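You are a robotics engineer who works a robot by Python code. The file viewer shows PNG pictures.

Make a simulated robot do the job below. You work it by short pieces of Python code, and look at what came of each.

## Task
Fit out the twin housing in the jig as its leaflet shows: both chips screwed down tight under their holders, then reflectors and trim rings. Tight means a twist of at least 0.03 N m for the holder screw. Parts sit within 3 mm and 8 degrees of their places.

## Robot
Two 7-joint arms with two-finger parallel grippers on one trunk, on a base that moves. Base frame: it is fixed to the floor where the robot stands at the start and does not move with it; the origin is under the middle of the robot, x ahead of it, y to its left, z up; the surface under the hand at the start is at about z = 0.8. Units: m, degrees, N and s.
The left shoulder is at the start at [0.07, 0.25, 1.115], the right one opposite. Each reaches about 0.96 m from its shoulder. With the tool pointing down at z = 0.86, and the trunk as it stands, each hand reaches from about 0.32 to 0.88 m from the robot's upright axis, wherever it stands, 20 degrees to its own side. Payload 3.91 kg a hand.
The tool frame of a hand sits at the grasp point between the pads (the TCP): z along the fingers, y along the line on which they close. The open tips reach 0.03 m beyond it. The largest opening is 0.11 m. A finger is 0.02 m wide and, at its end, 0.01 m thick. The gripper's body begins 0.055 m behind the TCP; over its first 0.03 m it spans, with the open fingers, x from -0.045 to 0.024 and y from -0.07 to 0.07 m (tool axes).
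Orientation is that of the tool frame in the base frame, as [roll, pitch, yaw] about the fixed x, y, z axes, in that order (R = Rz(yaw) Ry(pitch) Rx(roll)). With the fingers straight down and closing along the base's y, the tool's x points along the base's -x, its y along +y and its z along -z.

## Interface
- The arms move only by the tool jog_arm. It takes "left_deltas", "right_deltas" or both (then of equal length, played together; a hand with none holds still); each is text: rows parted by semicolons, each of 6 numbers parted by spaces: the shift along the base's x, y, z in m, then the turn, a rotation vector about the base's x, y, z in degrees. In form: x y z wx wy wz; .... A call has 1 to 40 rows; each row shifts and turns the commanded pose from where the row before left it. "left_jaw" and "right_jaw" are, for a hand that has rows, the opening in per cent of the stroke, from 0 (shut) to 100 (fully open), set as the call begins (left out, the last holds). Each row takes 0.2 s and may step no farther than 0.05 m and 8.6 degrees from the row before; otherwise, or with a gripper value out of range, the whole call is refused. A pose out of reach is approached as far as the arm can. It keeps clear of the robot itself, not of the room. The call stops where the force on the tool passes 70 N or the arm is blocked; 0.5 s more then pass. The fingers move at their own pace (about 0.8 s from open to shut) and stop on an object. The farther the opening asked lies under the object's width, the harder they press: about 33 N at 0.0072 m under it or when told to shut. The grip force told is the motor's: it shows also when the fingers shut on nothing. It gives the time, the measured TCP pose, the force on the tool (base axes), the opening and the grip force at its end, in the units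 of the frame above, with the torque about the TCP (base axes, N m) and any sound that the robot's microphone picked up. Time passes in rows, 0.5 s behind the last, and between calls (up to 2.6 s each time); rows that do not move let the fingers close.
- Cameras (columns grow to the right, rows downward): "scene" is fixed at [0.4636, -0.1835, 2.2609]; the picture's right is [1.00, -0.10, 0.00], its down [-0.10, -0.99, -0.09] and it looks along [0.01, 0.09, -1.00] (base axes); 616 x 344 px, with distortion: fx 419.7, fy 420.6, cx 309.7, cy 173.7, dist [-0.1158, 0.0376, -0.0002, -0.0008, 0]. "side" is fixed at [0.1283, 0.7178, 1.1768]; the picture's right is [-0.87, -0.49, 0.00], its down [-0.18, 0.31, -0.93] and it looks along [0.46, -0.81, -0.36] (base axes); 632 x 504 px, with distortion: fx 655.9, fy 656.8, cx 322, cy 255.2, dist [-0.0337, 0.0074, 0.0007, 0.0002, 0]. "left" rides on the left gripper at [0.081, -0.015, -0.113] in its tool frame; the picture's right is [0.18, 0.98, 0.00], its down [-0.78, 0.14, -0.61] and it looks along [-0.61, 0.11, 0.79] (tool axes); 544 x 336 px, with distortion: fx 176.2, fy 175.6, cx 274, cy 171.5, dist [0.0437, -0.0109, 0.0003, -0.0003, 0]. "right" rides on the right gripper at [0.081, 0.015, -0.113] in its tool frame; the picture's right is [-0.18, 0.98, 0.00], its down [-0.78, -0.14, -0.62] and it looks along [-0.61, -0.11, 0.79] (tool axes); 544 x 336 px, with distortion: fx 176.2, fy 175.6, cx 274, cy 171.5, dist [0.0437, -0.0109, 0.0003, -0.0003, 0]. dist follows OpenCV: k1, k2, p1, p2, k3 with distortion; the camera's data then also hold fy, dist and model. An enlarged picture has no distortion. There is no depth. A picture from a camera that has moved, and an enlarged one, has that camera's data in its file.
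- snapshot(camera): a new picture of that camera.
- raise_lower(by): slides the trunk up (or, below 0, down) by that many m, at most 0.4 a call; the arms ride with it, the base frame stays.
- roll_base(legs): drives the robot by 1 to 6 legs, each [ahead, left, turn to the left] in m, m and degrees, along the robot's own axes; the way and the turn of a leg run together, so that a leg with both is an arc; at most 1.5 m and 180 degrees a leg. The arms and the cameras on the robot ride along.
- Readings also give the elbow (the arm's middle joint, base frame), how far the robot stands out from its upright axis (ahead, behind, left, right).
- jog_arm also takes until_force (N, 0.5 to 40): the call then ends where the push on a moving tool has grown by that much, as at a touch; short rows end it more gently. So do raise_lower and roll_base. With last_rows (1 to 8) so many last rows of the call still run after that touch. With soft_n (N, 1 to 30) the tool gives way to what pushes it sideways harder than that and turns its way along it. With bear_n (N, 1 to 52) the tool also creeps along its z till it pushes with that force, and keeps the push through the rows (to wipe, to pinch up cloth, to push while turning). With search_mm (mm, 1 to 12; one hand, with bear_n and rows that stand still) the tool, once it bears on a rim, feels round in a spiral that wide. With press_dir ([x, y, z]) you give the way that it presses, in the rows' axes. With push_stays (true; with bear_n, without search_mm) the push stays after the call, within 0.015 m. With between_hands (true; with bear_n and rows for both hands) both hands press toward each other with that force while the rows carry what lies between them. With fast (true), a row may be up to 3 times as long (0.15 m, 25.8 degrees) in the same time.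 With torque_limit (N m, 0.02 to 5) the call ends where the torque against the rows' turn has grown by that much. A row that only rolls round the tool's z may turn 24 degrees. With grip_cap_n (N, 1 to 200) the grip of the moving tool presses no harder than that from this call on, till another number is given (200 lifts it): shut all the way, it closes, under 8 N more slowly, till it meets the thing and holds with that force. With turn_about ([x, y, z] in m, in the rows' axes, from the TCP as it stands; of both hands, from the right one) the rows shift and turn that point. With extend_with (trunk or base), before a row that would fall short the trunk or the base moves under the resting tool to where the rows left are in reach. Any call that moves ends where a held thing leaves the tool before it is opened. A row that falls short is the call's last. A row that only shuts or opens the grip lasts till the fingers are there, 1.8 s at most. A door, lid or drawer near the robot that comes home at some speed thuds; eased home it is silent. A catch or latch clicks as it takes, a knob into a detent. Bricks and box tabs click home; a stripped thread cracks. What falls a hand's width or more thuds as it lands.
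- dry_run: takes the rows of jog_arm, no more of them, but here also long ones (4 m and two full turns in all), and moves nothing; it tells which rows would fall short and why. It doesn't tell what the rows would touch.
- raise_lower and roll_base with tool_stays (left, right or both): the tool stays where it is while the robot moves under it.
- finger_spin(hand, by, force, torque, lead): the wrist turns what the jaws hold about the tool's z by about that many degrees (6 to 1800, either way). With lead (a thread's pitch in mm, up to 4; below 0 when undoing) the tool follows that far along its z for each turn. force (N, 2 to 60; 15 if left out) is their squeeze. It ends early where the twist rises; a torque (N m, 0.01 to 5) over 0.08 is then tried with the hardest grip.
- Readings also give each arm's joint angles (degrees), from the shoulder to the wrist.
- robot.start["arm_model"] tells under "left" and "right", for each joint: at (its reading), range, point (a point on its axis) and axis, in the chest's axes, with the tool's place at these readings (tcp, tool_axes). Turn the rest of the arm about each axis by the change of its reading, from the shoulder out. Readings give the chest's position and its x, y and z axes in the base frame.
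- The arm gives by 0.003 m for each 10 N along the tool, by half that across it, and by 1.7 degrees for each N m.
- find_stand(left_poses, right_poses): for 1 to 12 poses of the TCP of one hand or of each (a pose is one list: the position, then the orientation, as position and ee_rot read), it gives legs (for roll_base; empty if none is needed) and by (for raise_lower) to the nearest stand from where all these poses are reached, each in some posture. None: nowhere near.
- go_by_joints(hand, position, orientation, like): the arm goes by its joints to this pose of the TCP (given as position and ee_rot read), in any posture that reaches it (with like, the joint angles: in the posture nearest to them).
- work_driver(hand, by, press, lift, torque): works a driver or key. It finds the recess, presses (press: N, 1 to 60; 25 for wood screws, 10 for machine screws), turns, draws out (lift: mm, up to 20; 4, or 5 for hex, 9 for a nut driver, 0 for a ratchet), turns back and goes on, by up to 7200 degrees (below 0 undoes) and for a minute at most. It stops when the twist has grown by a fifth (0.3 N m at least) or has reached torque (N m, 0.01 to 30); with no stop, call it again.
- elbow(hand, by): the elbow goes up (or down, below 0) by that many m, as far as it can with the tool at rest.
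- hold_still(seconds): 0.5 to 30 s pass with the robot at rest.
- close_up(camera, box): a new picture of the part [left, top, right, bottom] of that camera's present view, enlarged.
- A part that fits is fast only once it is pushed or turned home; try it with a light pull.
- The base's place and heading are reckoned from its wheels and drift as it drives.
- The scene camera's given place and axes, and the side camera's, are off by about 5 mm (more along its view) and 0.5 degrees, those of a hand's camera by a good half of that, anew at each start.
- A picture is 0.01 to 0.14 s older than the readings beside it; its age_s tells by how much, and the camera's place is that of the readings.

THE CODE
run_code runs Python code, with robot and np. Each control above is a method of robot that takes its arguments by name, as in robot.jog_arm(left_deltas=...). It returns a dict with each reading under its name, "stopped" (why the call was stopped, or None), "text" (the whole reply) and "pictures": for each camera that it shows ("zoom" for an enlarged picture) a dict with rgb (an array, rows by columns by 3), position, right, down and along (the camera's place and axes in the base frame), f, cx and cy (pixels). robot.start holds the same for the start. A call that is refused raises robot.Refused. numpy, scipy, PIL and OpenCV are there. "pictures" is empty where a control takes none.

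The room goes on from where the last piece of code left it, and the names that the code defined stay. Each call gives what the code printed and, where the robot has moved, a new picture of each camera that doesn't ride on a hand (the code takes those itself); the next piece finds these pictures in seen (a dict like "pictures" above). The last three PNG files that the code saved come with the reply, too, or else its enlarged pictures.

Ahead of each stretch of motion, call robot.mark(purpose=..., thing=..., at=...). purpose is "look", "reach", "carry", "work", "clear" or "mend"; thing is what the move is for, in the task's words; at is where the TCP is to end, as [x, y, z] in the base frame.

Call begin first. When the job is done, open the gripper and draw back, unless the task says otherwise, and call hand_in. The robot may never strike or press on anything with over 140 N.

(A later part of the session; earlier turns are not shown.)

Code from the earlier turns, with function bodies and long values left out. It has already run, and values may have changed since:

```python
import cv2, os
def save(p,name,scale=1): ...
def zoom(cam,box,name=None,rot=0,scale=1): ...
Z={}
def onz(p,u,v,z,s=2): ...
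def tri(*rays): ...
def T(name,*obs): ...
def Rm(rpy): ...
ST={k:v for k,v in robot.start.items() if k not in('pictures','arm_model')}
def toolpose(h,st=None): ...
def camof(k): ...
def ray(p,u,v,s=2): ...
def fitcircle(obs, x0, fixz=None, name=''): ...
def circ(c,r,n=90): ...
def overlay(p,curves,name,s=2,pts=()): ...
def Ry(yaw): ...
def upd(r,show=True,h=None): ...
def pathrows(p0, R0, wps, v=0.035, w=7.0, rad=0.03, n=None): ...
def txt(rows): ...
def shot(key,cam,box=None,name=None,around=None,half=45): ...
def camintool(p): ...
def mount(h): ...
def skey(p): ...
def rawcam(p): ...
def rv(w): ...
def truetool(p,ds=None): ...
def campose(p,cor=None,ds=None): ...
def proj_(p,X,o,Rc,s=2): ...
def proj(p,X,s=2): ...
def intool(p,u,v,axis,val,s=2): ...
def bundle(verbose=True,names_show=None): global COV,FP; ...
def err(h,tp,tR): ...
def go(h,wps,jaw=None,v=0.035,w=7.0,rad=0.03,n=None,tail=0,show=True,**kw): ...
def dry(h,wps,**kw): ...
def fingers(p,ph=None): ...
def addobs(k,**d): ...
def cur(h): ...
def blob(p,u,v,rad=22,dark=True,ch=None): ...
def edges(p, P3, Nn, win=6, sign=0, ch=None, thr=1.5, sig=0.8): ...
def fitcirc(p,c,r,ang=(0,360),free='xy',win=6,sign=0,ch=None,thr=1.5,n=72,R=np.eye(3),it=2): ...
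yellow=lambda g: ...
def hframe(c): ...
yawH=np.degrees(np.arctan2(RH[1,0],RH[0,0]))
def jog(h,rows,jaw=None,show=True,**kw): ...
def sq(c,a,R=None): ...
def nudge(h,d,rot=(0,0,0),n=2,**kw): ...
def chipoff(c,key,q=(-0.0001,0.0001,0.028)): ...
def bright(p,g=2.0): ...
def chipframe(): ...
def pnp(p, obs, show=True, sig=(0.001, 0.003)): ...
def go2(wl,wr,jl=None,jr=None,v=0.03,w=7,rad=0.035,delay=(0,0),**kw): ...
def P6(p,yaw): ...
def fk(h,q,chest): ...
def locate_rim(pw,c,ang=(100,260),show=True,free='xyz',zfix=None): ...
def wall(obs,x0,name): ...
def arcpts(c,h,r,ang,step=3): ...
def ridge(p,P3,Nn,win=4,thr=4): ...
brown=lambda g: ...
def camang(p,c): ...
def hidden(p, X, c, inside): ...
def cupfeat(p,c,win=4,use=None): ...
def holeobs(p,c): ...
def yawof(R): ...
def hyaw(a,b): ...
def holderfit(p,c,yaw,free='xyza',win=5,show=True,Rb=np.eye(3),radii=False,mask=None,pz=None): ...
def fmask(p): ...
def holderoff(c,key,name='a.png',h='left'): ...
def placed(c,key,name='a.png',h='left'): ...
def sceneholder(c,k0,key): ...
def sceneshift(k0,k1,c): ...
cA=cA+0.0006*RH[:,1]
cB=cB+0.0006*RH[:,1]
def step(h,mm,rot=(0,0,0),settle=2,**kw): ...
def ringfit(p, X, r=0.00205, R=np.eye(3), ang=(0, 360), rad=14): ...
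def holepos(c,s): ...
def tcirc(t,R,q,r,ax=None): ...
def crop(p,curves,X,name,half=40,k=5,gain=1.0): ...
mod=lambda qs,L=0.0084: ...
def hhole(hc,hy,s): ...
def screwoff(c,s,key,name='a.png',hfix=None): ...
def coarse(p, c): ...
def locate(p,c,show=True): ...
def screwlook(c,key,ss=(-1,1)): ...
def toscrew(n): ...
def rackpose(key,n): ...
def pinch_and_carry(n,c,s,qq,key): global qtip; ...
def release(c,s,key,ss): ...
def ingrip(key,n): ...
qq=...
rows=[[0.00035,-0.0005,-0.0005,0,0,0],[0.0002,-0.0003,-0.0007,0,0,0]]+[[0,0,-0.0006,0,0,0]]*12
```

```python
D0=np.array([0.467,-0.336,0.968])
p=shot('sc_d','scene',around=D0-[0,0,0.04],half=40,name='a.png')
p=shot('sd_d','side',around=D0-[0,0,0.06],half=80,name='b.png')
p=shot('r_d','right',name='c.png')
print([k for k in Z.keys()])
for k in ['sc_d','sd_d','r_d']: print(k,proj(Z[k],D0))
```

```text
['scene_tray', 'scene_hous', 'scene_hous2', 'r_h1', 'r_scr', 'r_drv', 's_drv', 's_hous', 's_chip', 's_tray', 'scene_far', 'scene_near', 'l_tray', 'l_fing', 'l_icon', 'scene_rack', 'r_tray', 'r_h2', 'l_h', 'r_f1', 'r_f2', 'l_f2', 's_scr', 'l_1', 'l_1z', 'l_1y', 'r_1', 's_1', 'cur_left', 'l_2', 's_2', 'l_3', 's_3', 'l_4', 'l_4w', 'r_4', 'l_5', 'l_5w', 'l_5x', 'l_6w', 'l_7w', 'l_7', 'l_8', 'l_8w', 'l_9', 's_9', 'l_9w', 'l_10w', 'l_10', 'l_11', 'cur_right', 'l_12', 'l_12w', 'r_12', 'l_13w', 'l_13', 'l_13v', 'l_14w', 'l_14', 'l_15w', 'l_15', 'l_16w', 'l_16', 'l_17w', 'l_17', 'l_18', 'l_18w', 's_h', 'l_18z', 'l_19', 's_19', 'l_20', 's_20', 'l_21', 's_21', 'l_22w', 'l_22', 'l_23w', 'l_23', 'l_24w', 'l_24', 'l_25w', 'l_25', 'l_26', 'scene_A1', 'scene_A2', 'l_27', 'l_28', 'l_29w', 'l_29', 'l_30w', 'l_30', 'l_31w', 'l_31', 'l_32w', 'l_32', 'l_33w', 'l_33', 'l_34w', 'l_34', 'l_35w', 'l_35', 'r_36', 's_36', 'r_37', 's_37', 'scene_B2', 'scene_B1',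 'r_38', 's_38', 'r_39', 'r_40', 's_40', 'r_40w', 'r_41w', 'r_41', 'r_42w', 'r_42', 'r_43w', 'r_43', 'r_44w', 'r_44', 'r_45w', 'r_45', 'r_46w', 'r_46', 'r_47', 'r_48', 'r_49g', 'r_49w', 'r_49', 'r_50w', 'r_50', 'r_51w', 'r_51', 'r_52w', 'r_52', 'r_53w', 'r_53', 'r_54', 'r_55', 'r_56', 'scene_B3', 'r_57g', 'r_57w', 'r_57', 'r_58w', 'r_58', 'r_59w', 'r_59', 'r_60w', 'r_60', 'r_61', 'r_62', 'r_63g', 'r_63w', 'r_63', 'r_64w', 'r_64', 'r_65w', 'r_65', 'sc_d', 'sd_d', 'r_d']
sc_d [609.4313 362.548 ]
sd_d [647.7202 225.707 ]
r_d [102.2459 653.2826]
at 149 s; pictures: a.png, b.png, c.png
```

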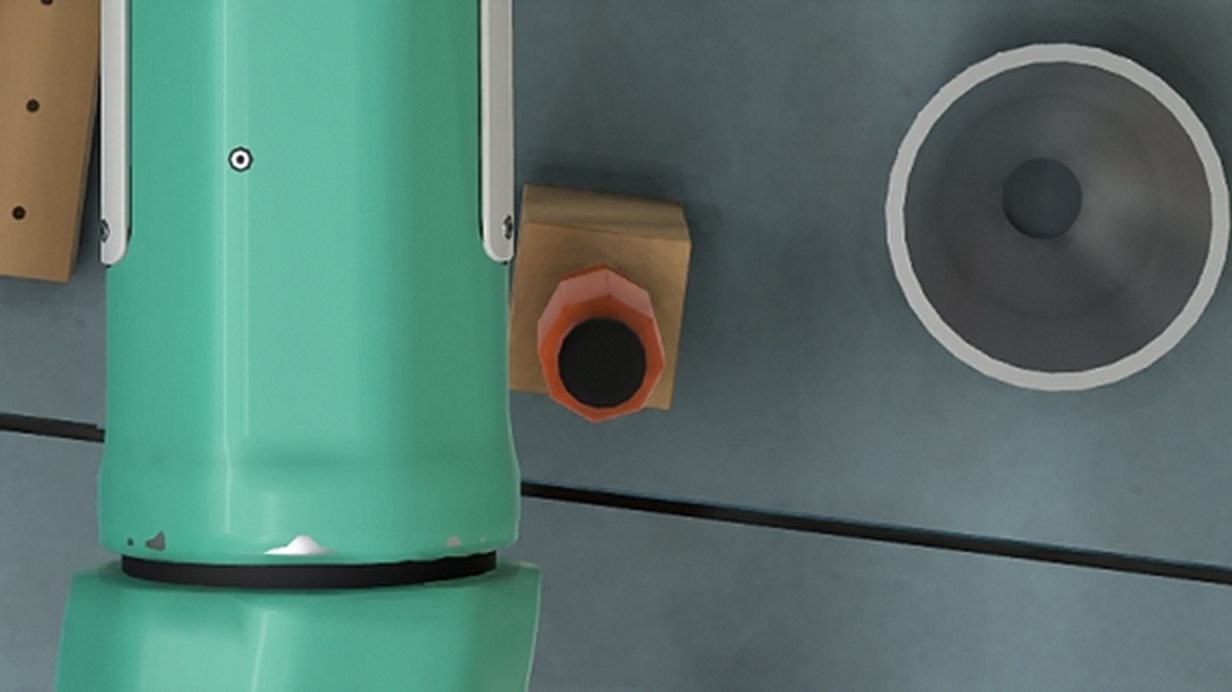

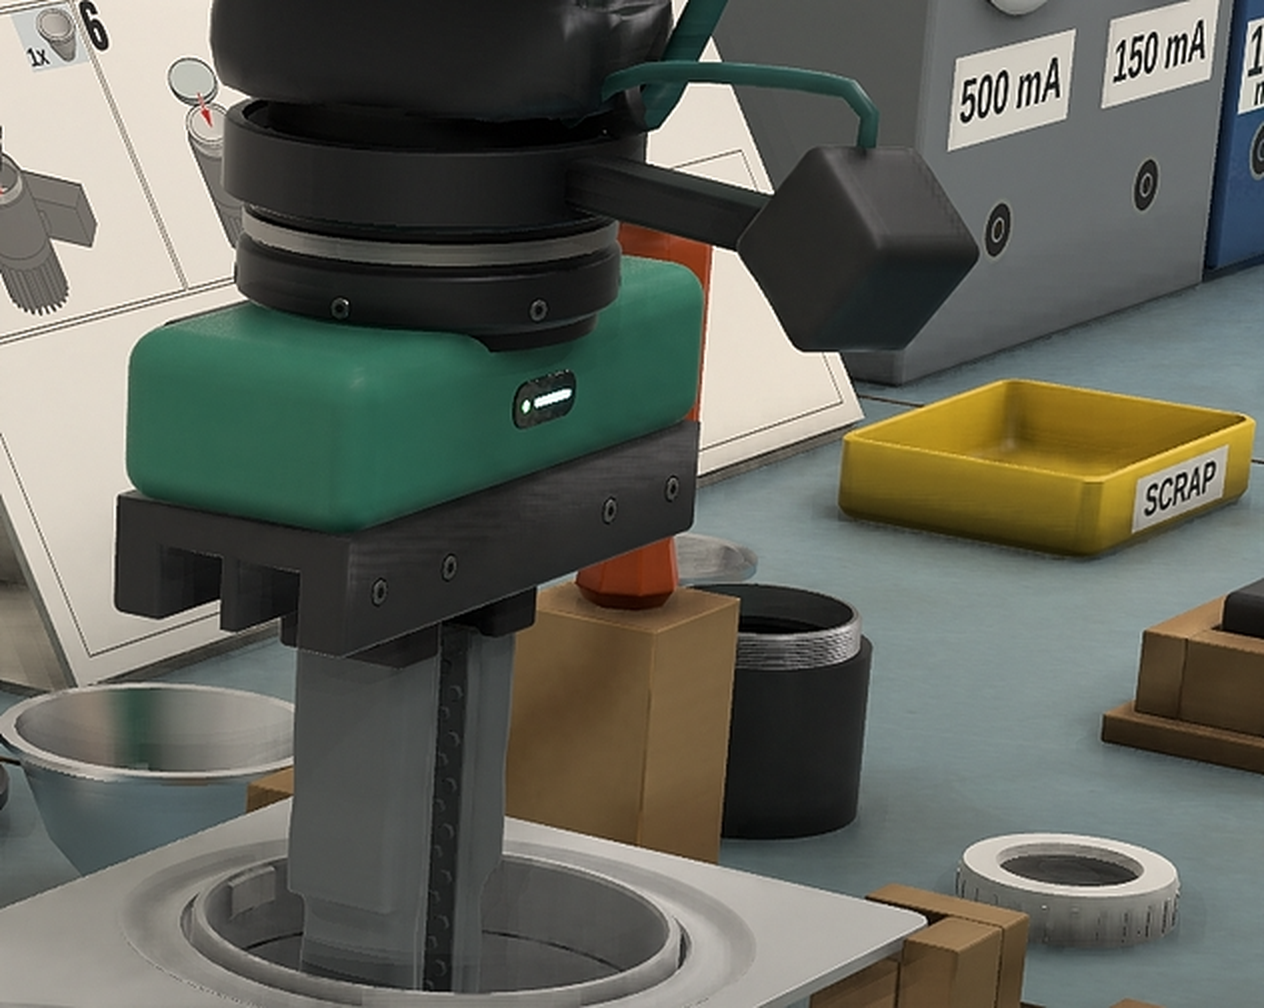

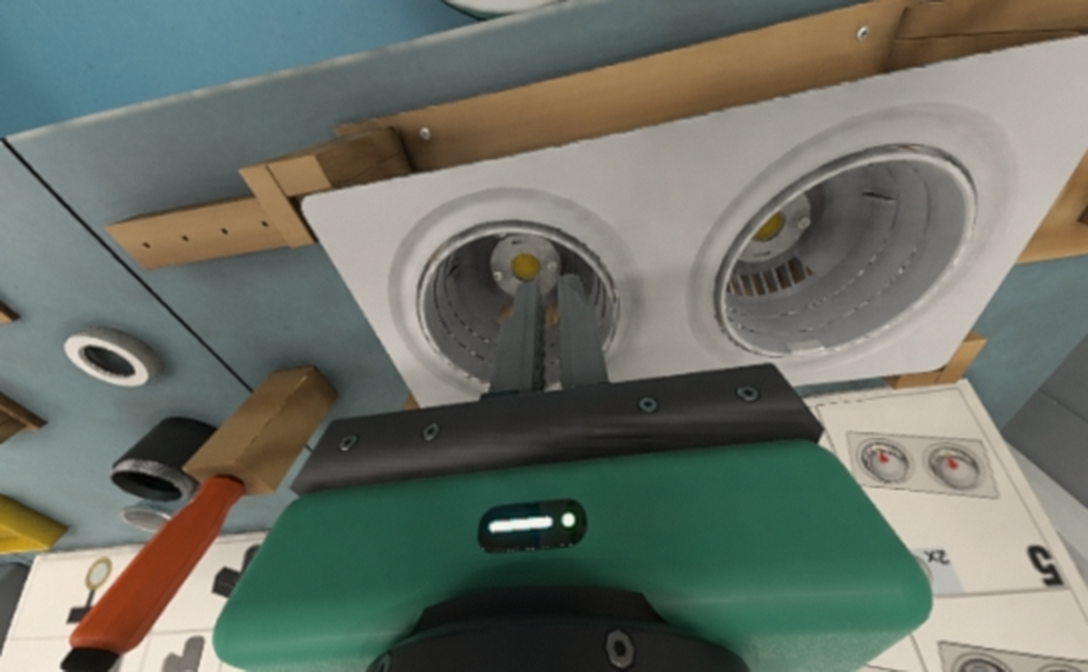

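```python
save(Z['s_drv'],'a.png',2); save(Z['r_drv'],'b.png',2)
p=shot('r_d2','right',around=D0+[0,0,-0.045],half=70,name='c.png')
```

```text
at 149 s; pictures: a.png, b.png, c.png
```

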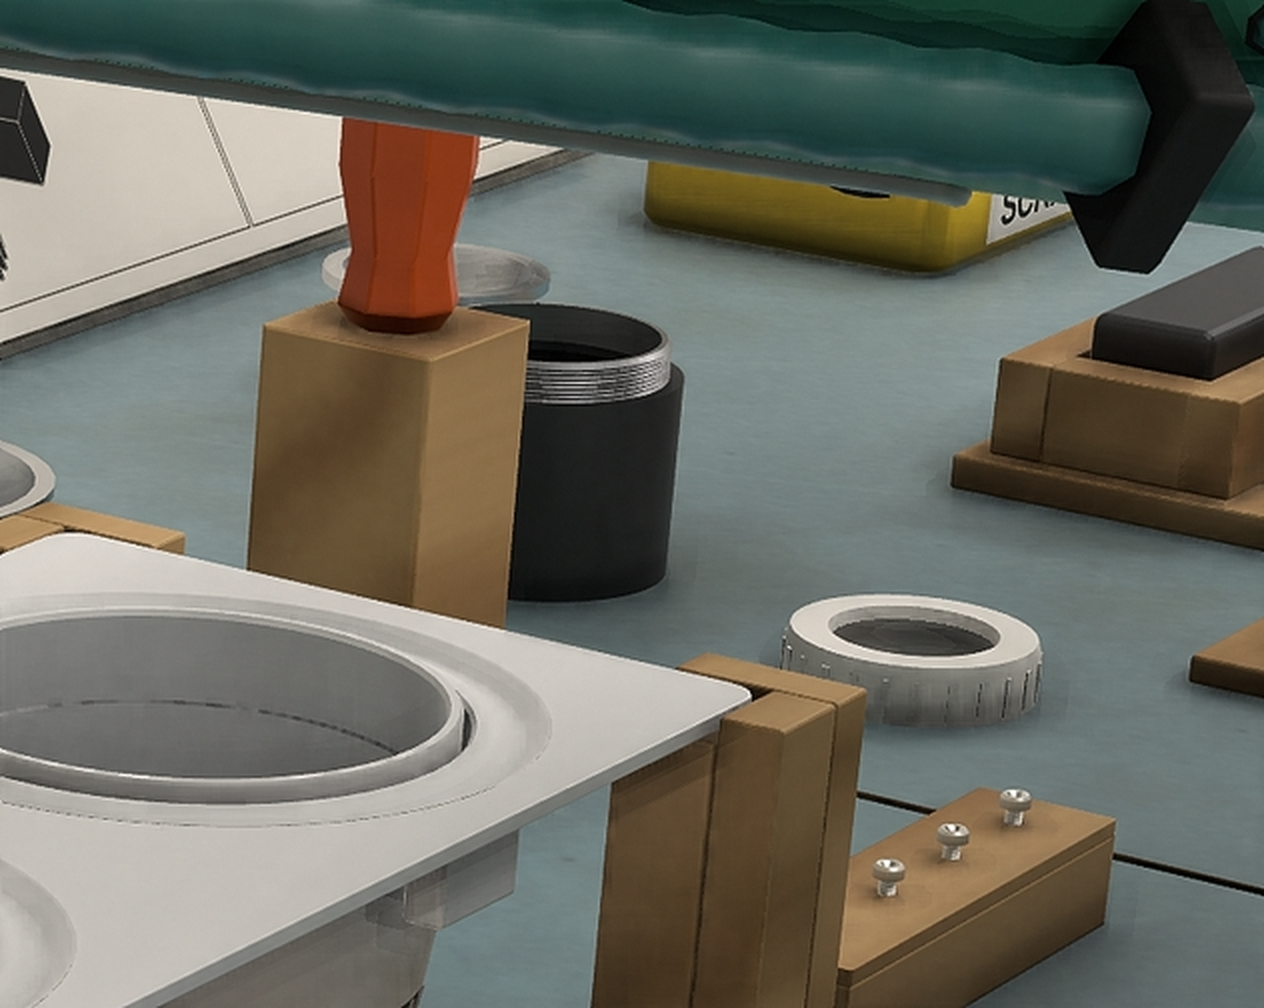

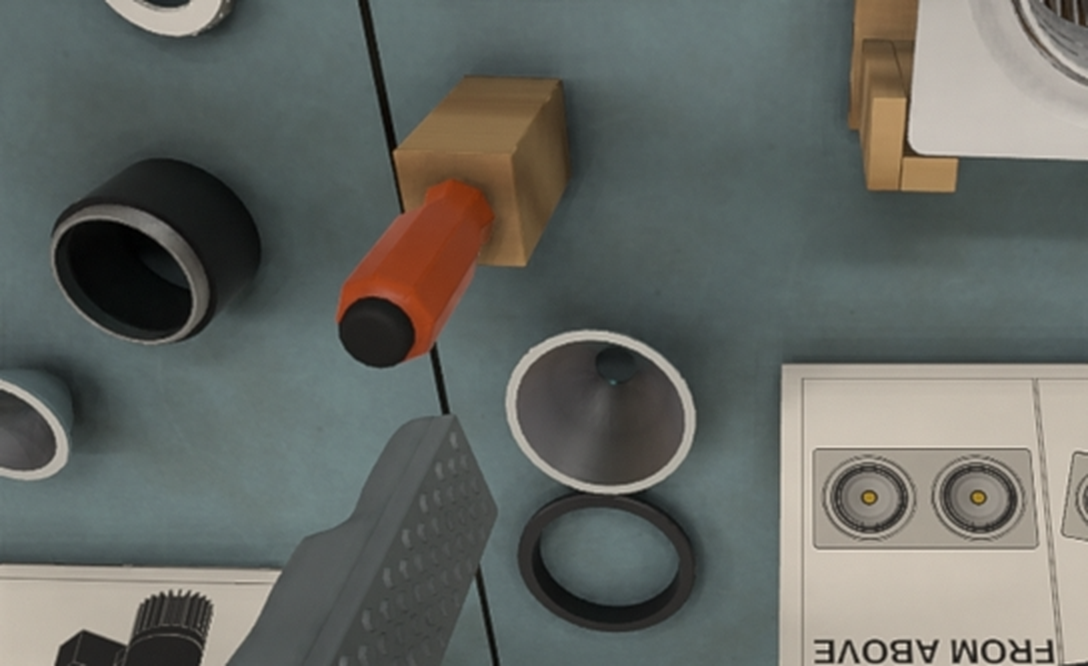

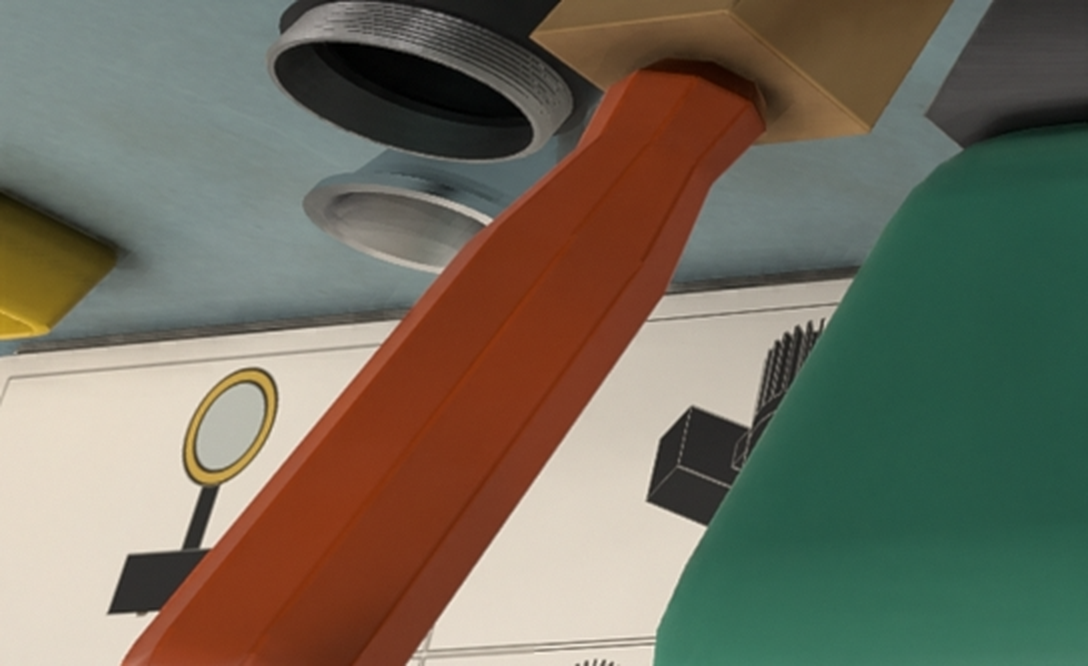

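```python
Dt=T('cap top',('sc_d',602,363),('r_drv',377,332))
b1=T('blk -x+y',('sc_d',521,222),('r_drv',513,154),('s_drv',430,361),('r_d2',729,11))
b2=T('blk +x+y',('sc_d',691,241),('r_drv',526,266),('s_drv',264,324),('r_d2',869,133))
b3=T('blk -x-y',('r_drv',394,152),('s_drv',529,320),('r_d2',531,37))
print((b2+b3)/2, np.linalg.norm(b1-b2),np.linalg.norm(b1-b3),np.degrees(np.arctan2(*(b2-b1)[1::-1])))
p=shot('sc_d2','scene',around=Dt-[0,0,0.02],half=14,name='a.png')
crop(Z['r_drv'],[],Dt-[0,0,0.03],'b.png',60,5,1.3)
```

```text
cap top [ 0.4654 -0.3357  0.9712] [0.1 0.1]
blk -x+y [ 0.4514 -0.3141  0.8859] [0.7 0.3 0.7 0.6]
blk +x+y [ 0.4863 -0.3219  0.8864] [0.4 0.1 0.6 0.8]
blk -x-y [ 0.4443 -0.3491  0.8864] [0.1 0.7 0.8]
[ 0.4653 -0.3355  0.8864] 0.03581719591529087 0.03570465740502211 -12.548124405347066
at 149 s; pictures: a.png, b.png
```

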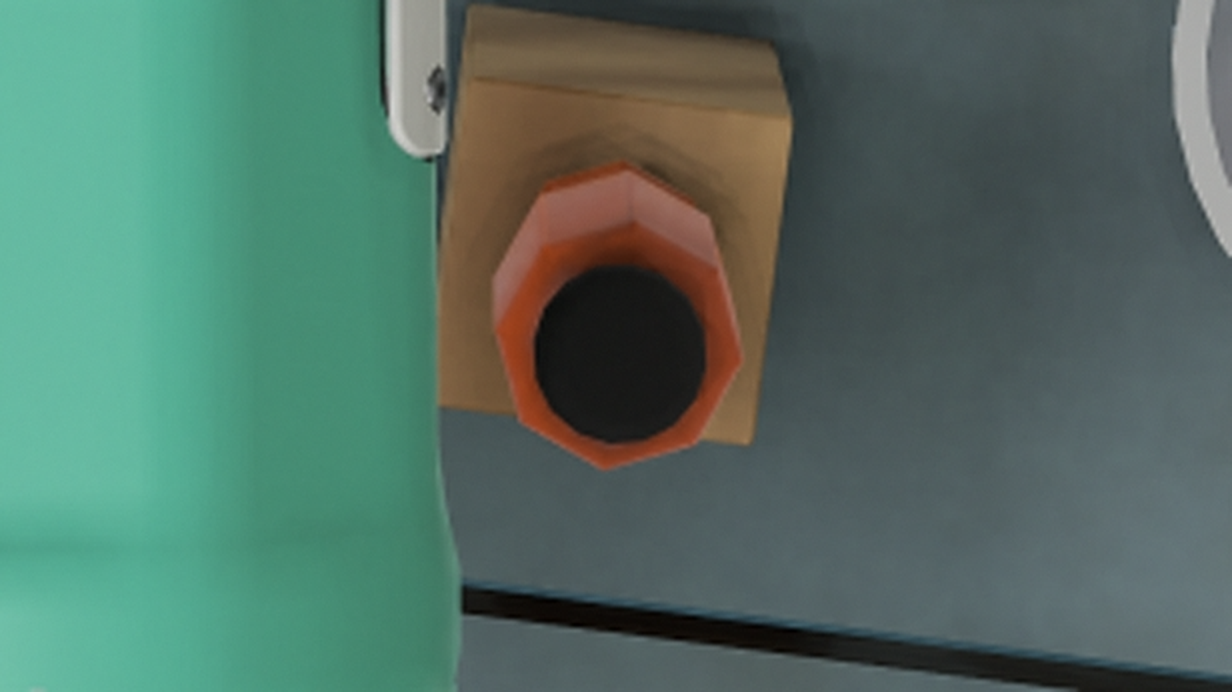

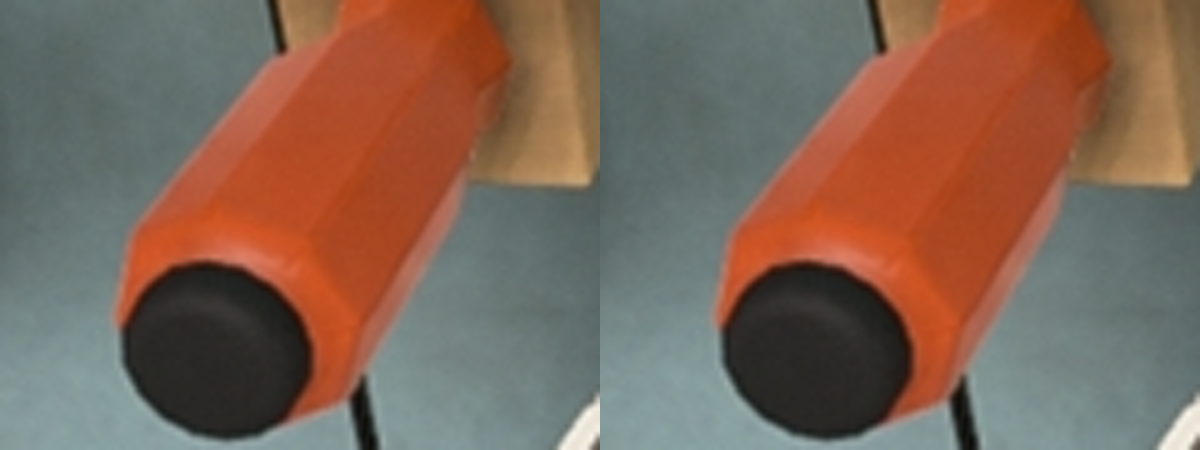

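```python
Dc=np.array([0.4653,-0.3356,0.8862]); yawD=yawH+22.5
for y in (yawH+22.5,yawH-22.5):
    dry('right',[([0.4297,-0.1017,0.96],Ry(yawH)),([0.455,-0.27,1.035],Ry(y)),([Dc[0],Dc[1],1.03],Ry(y)),([Dc[0],Dc[1],0.944],Ry(y))])
print(ST['right_joint angles'],ST['right_elbow'],ST['stands out'],ST['trunk travel left (down, up)'])
robot.mark(purpose='clear',thing='holder screw',at=[0.43,-0.104,0.94])
jog('right',[[0,0,.006,0,0,0],[0,0,.016,0,0,0],[0,-.002,.02,0,0,0]])
robot.mark(purpose='reach',thing='screwdriver',at=[float(Dc[0]),float(Dc[1]),0.944])
go('right',[([0.44,-0.17,1.03],Ry(yawH+8)),([Dc[0],Dc[1],1.035],Ry(yawD)),([Dc[0],Dc[1],0.952],Ry(yawD))],jaw=0.046,rad=0.025,tail=2)
p=shot('r_66','right',around=Dc+[0,0,0.02],half=75,name='a.png')
p=shot('s_66','side',around=Dc+[0,0,0.05],half=60,name='b.png')
```

```text
every row is in reach
every row is in reach
[66.4, 35.8, -90.1, 120.7, -113.4, 88.1, -82.5] [0.3759, -0.4687, 1.1146] [0.554, 0.29, 0.624, 0.534] [-0.68, 0.26]
right [0.4277, -0.1046, 0.939] [-179.8, -0.3, 167.9] F [0.3, -0.2, -0.3] M [0.01, 0.0, 0.0] w 0.0081 g 0.0
t 149.6 stopped: None
  >> ["right joints allow a turn about the tool's z of: [260.0, -90.0]"]
right [0.4665, -0.3342, 0.9526] [179.8, 0.2, -169.8] F [0.1, 0.2, 0.5] M [0.01, 0.03, -0.02] w 0.0458 g 0.0
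t 153.3 stopped: None
  >> ["right joints allow a turn about the tool's z of: [310.0, -30.0]"]
true [ 0.4664 -0.3339  0.9517] err mm [ 1.06  1.68 -0.3 ] deg [ 0.22 -0.13 -0.16]
at 153 s; pictures: scene, side, a.png, b.png
```

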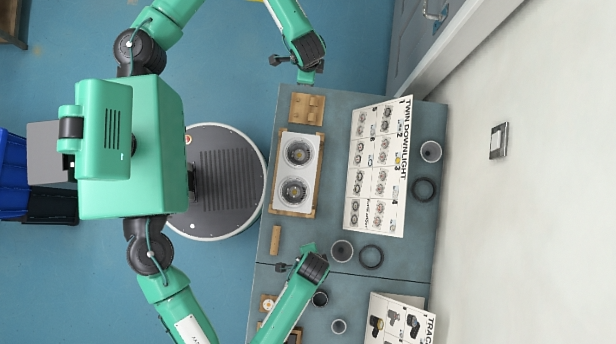

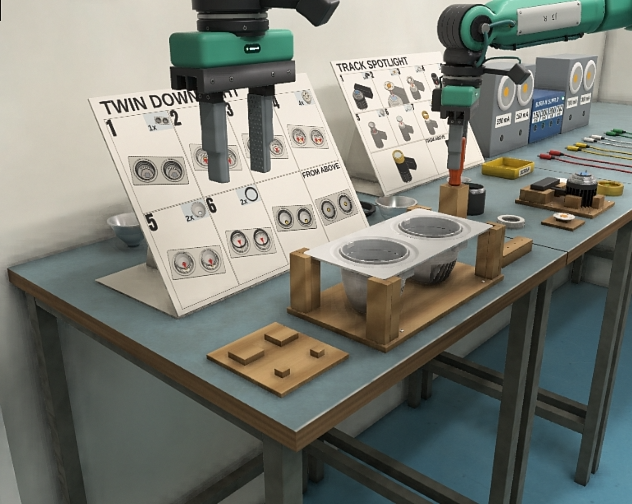

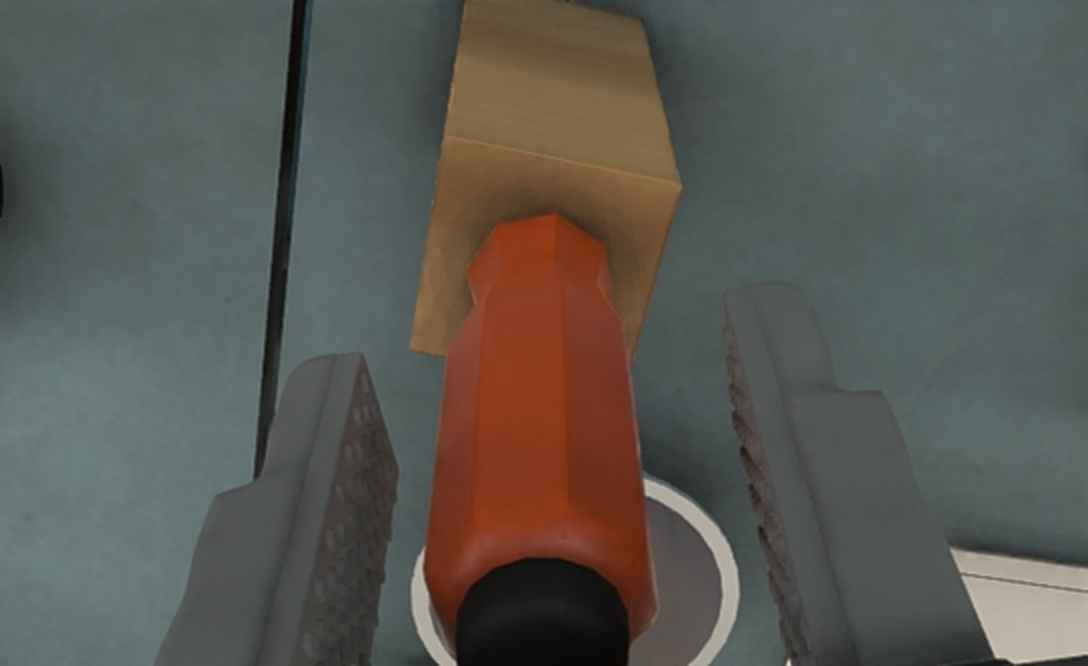

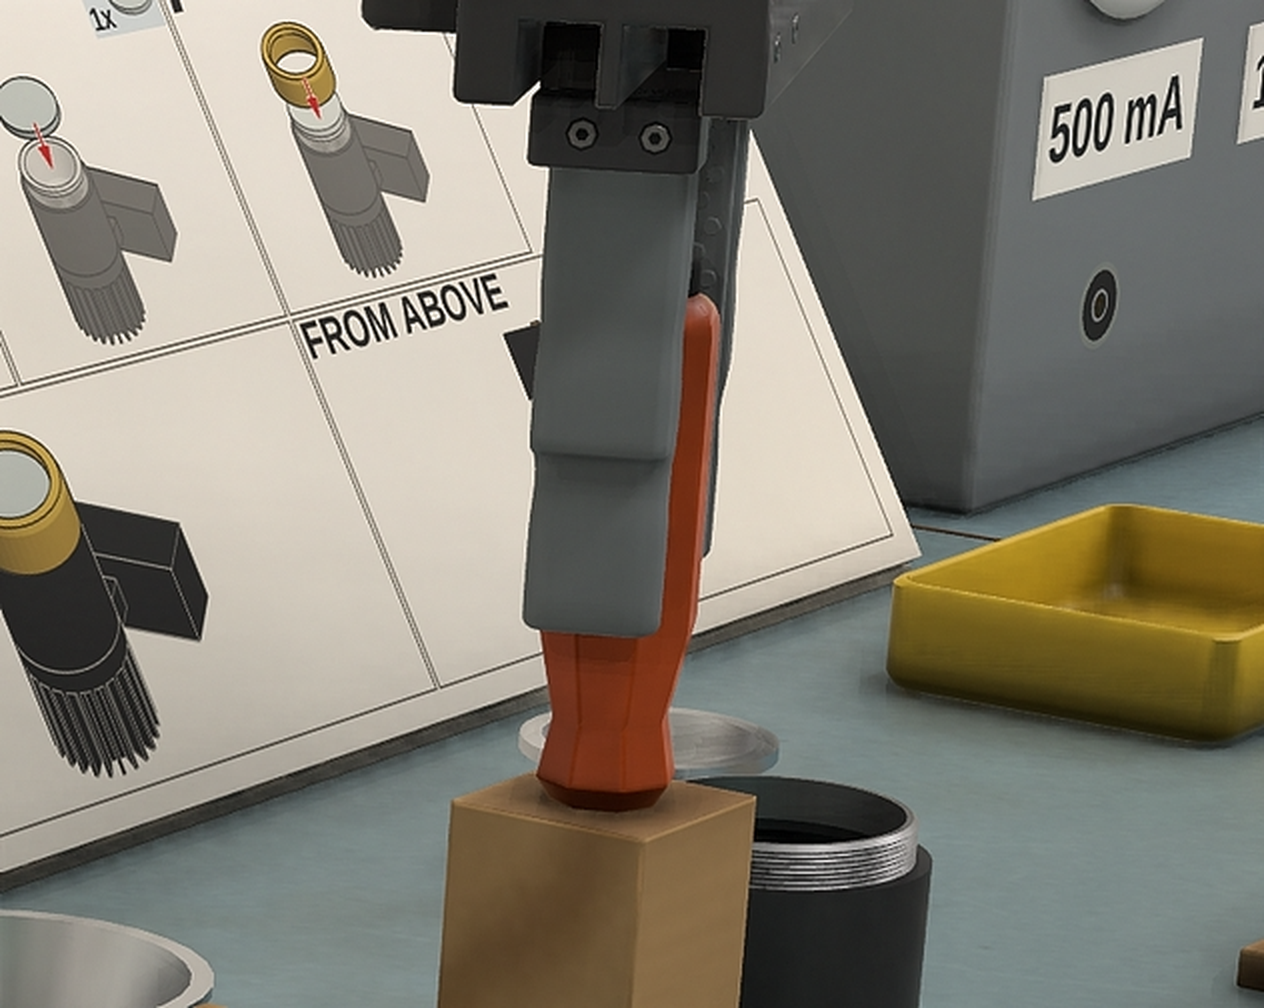

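```python
RD=rv(np.radians([0,0,-12.3]))
BC=lambda sx,sy:Dc+RD@[sx*.0179,sy*.0179,0]
p=Z['r_66']
t,R=pnp(p,[(BC(-1,-1),446,135),(BC(-1,1),682,184),(BC(1,-1),410,349)],sig=(0.002,0.003))
print('TCP',t,'driver axis in tool',np.round(R.T@(np.array([Dc[0],Dc[1],t[2]])-t)*1000,2),'tilt',np.degrees(R[:2,2]))
def octa(z,r,c=Dc,y=-12.3): 
    a=np.radians(y+45*np.arange(9)); return np.stack([c[0]+r*np.cos(a),c[1]+r*np.sin(a),0*a+z],1)
overlay(p,[octa(.963,.0127),octa(.916,.0127),octa(.891,.0105),[BC(-1,-1),BC(-1,1),BC(1,1),BC(1,-1),BC(-1,-1)],circ([Dc[0],Dc[1],.9705],.0088)]+fingers(p),'a.png')
p=shot('scene_h67','scene',around=(cA+cB)/2,half=60,name='b.png')
p=shot('r_67','right',name='c.png')
```

```text
pnp [-0.63 -0.26  0.52] [0.01 0.02 0.03] res [-0.6  0.1  0.3  0.1  0.3 -0.2]
TCP [ 0.4651 -0.3341  0.9522] driver axis in tool [ 0.03 -1.55 -0.01] tilt [0.0521 0.2205]
at 153 s; pictures: a.png, b.png, c.png
```

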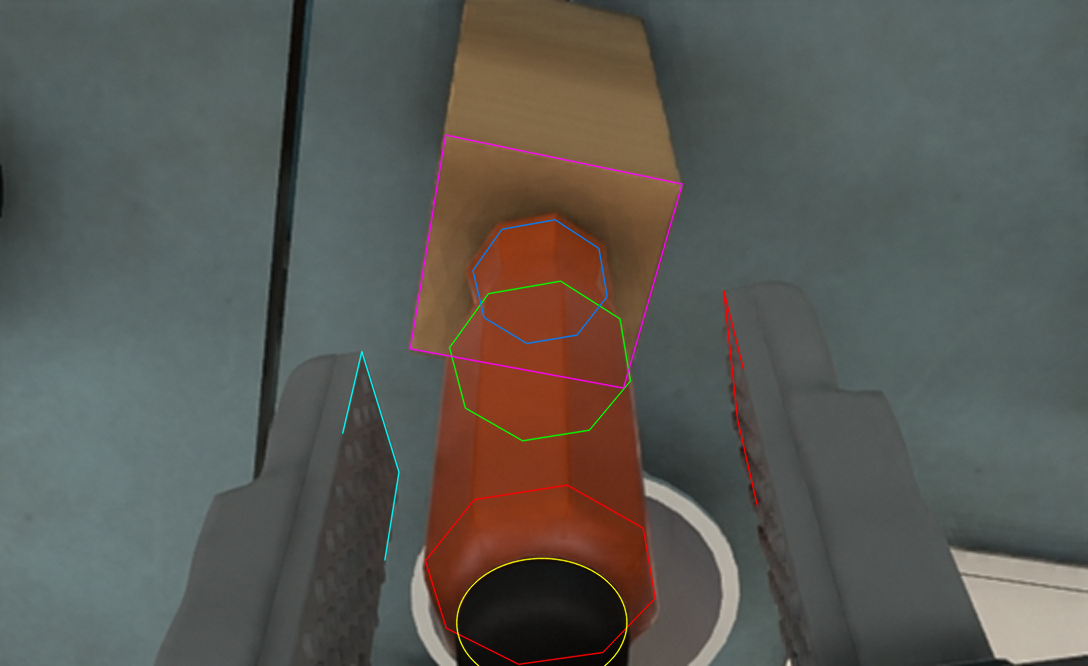

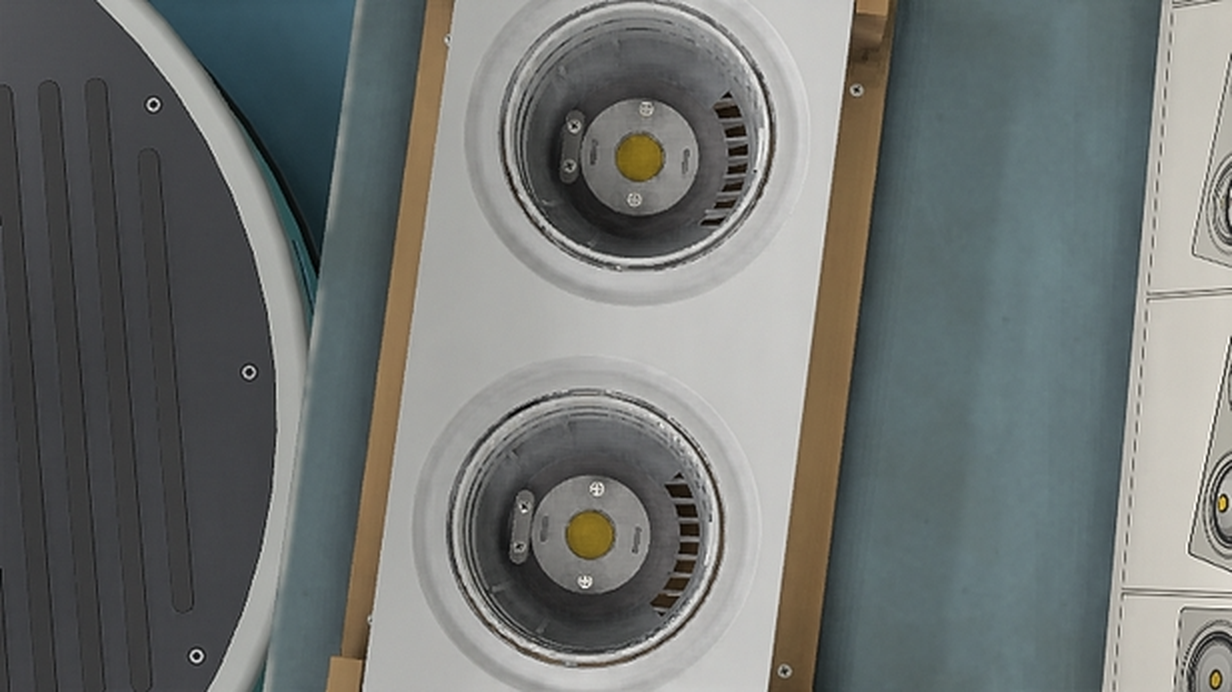

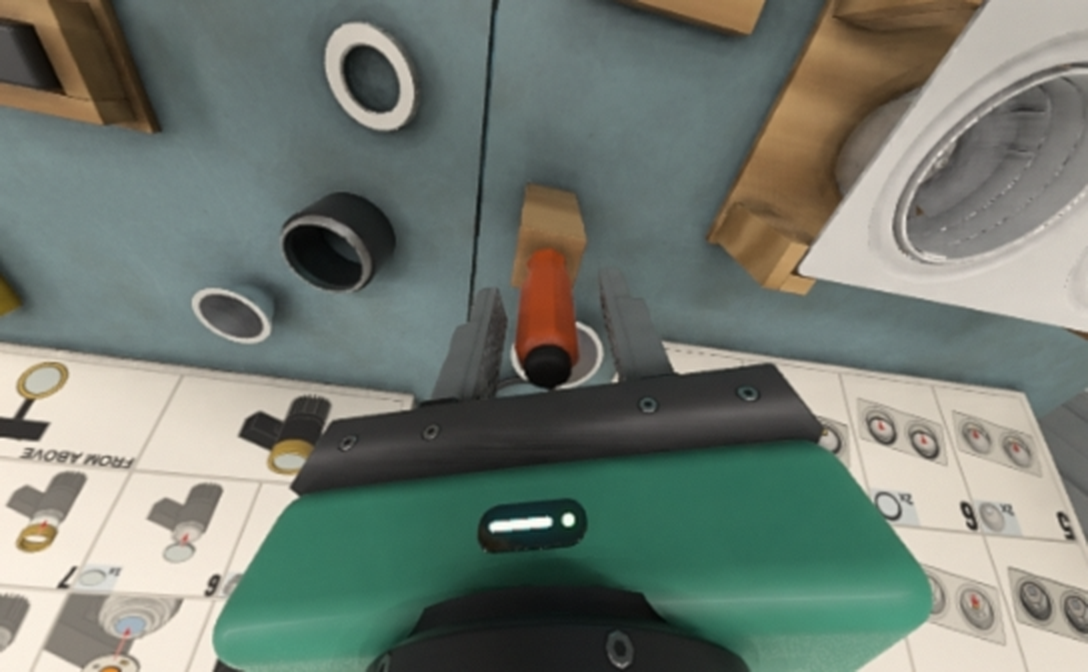

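```python
step('right',[0.25,-1.5,-10])
p=shot('r_68','right',around=Dc+[0,0,0.02],half=75)
def corner(p,X,win=7):
    g=cv2.cvtColor(p['rgb'],cv2.COLOR_RGB2GRAY); c=np.float32([proj(p,X,1)-.5]).reshape(1,1,2)
    cv2.cornerSubPix(g,c,(win,win),(-1,-1),(3,40,0.01)); return (c.ravel()+.5)*2
obs=[(BC(*s),*corner(p,BC(*s))) for s in((-1,-1),(-1,1),(1,-1))]; print([np.round(o[1:],1) for o in obs])
t,R=pnp(p,obs,sig=(0.002,0.003))
print('TCP',t,'driver axis in tool',np.round(R.T@(np.array([Dc[0],Dc[1],t[2]])-t)*1000,2),'tilt',np.degrees(R[:2,2]))
overlay(p,[octa(.963,.0127),octa(.916,.0127),octa(.891,.0105),[BC(-1,-1),BC(-1,1),BC(1,1),BC(1,-1),BC(-1,-1)],circ([Dc[0],Dc[1],.9705],.0088)]+fingers(p),'a.png')
```

```text
right [0.4653, -0.3354, 0.9437] [179.8, 0.2, -169.8] F [0.0, 0.7, -0.7] M [0.0, -0.03, -0.02] w 0.0458 g 0.0
t 154.8 stopped: None
  >> ["right joints allow a turn about the tool's z of: [310.0, -30.0]"]
[array([434. , 132.3], dtype=float32), array([684.2, 185.8], dtype=float32), array([403.6, 354.3], dtype=float32)]
pnp [-1.31  0.82 -0.19] [-0.14  0.01 -0.24] res [ 3.4  2.3  0.1 -2.2 -3.9 -0.2]
TCP [ 0.4656 -0.3352  0.9424] driver axis in tool [ 0.4  -0.37 -0.  ] tilt [ 0.1431 -0.0705]
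at 155 s; pictures: scene, side, a.png
```

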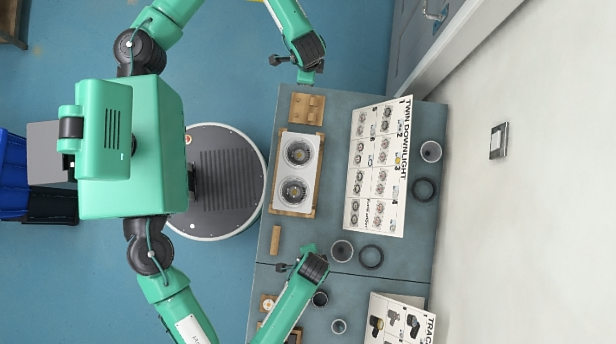

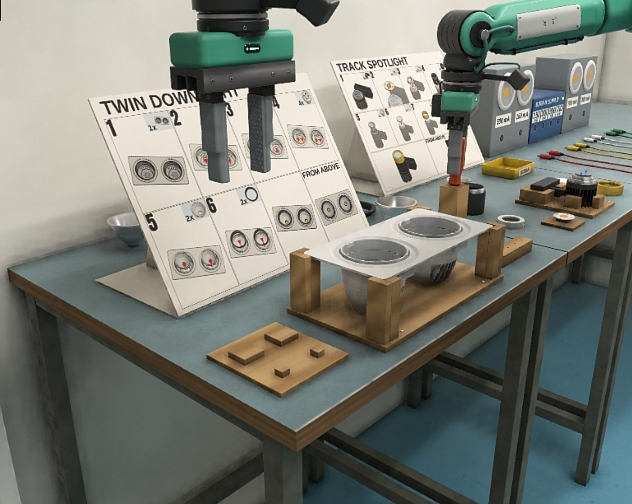

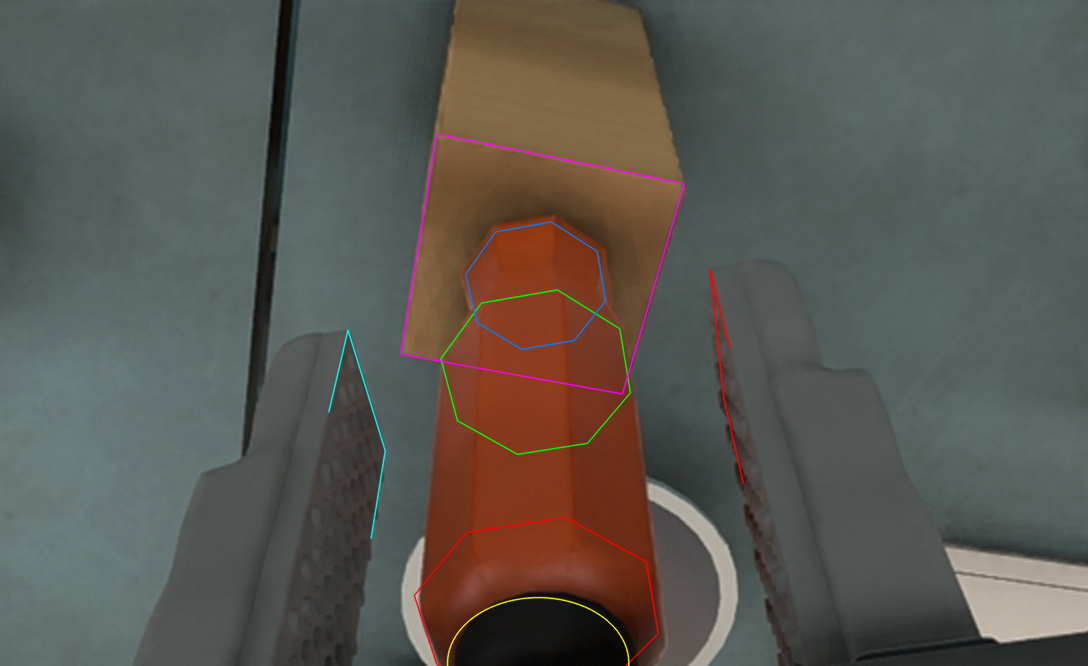

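```python
jog('right',[[0]*6]*2,jaw=0.0,grip_cap_n=200)
p=shot('r_69','right',around=Dc+[0,0,0.02],half=75)
overlay(p,[octa(.963,.0127),octa(.916,.0127),[BC(-1,-1),BC(-1,1),BC(1,1),BC(1,-1),BC(-1,-1)]]+fingers(p),'a.png')
GD=cur('right'); print(GD)
H=holepos(cB,-1); print(H)
dry('right',[([GD[0][0],GD[0][1],1.07],Ry(yawD)),([H[0],H[1],1.06],Ry(yawH)),([H[0],H[1],0.96],Ry(yawH))])
```

```text
right [0.4653, -0.3358, 0.9437] [179.8, 0.1, -169.8] F [0.2, 0.3, 0.5] M [-0.01, -0.01, 0.02] w 0.0248 g 32.5
t 155.6 stopped: None
  >> ["right joints allow a turn about the tool's z of: [310.0, -30.0]"]
(array([ 0.4661, -0.3359,  0.9427]), array([[-0.9843, -0.1767,  0.001 ],
       [-0.1767,  0.9843,  0.003 ],
       [-0.0015,  0.0028, -1.    ]]))
[ 0.4227 -0.1312  0.8249]
every row is in reach
at 156 s; pictures: scene, side, a.png
```

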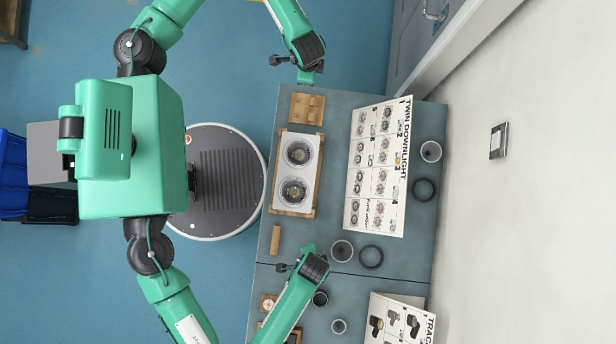

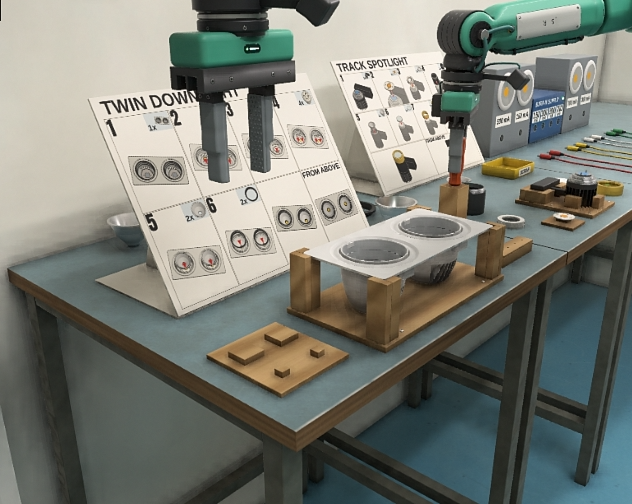

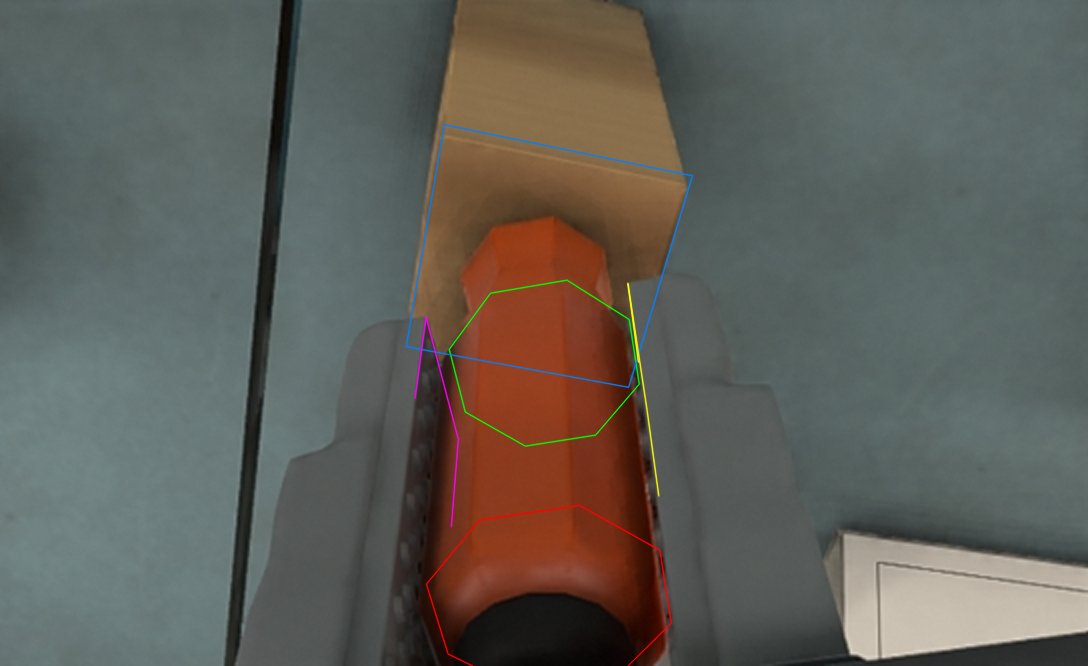

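```python
H=holepos(cB,-1)
robot.mark(purpose='carry',thing='screwdriver',at=[float(H[0]),float(H[1]),1.04])
p0,R0=cur('right')
go('right',[([p0[0],p0[1],1.062],R0),([H[0],H[1],1.058],Ry(yawD)),([H[0],H[1],1.035],Ry(yawD))],v=0.03,rad=0.025,tail=2)
p=shot('r_70w','right',around=cB+[0,0,0.05],half=75,name='a.png')
p=shot('s_70','side',around=H+[0,0,0.12],half=90,name='b.png')
```

```text
right [0.4222, -0.1328, 1.0362] [180.0, 0.0, -169.4] F [1.3, -0.2, -0.2] M [0.0, 0.01, 0.0] w 0.0248 g 32.6
t 159.4 stopped: None
  >> ["right joints allow a turn about the tool's z of: [280.0, -60.0]"]
true [ 0.4228 -0.1322  1.0353] err mm [ 0.15 -0.94  0.26] deg [0.03 0.02 0.26]
at 159 s; pictures: scene, side, a.png, b.png
```

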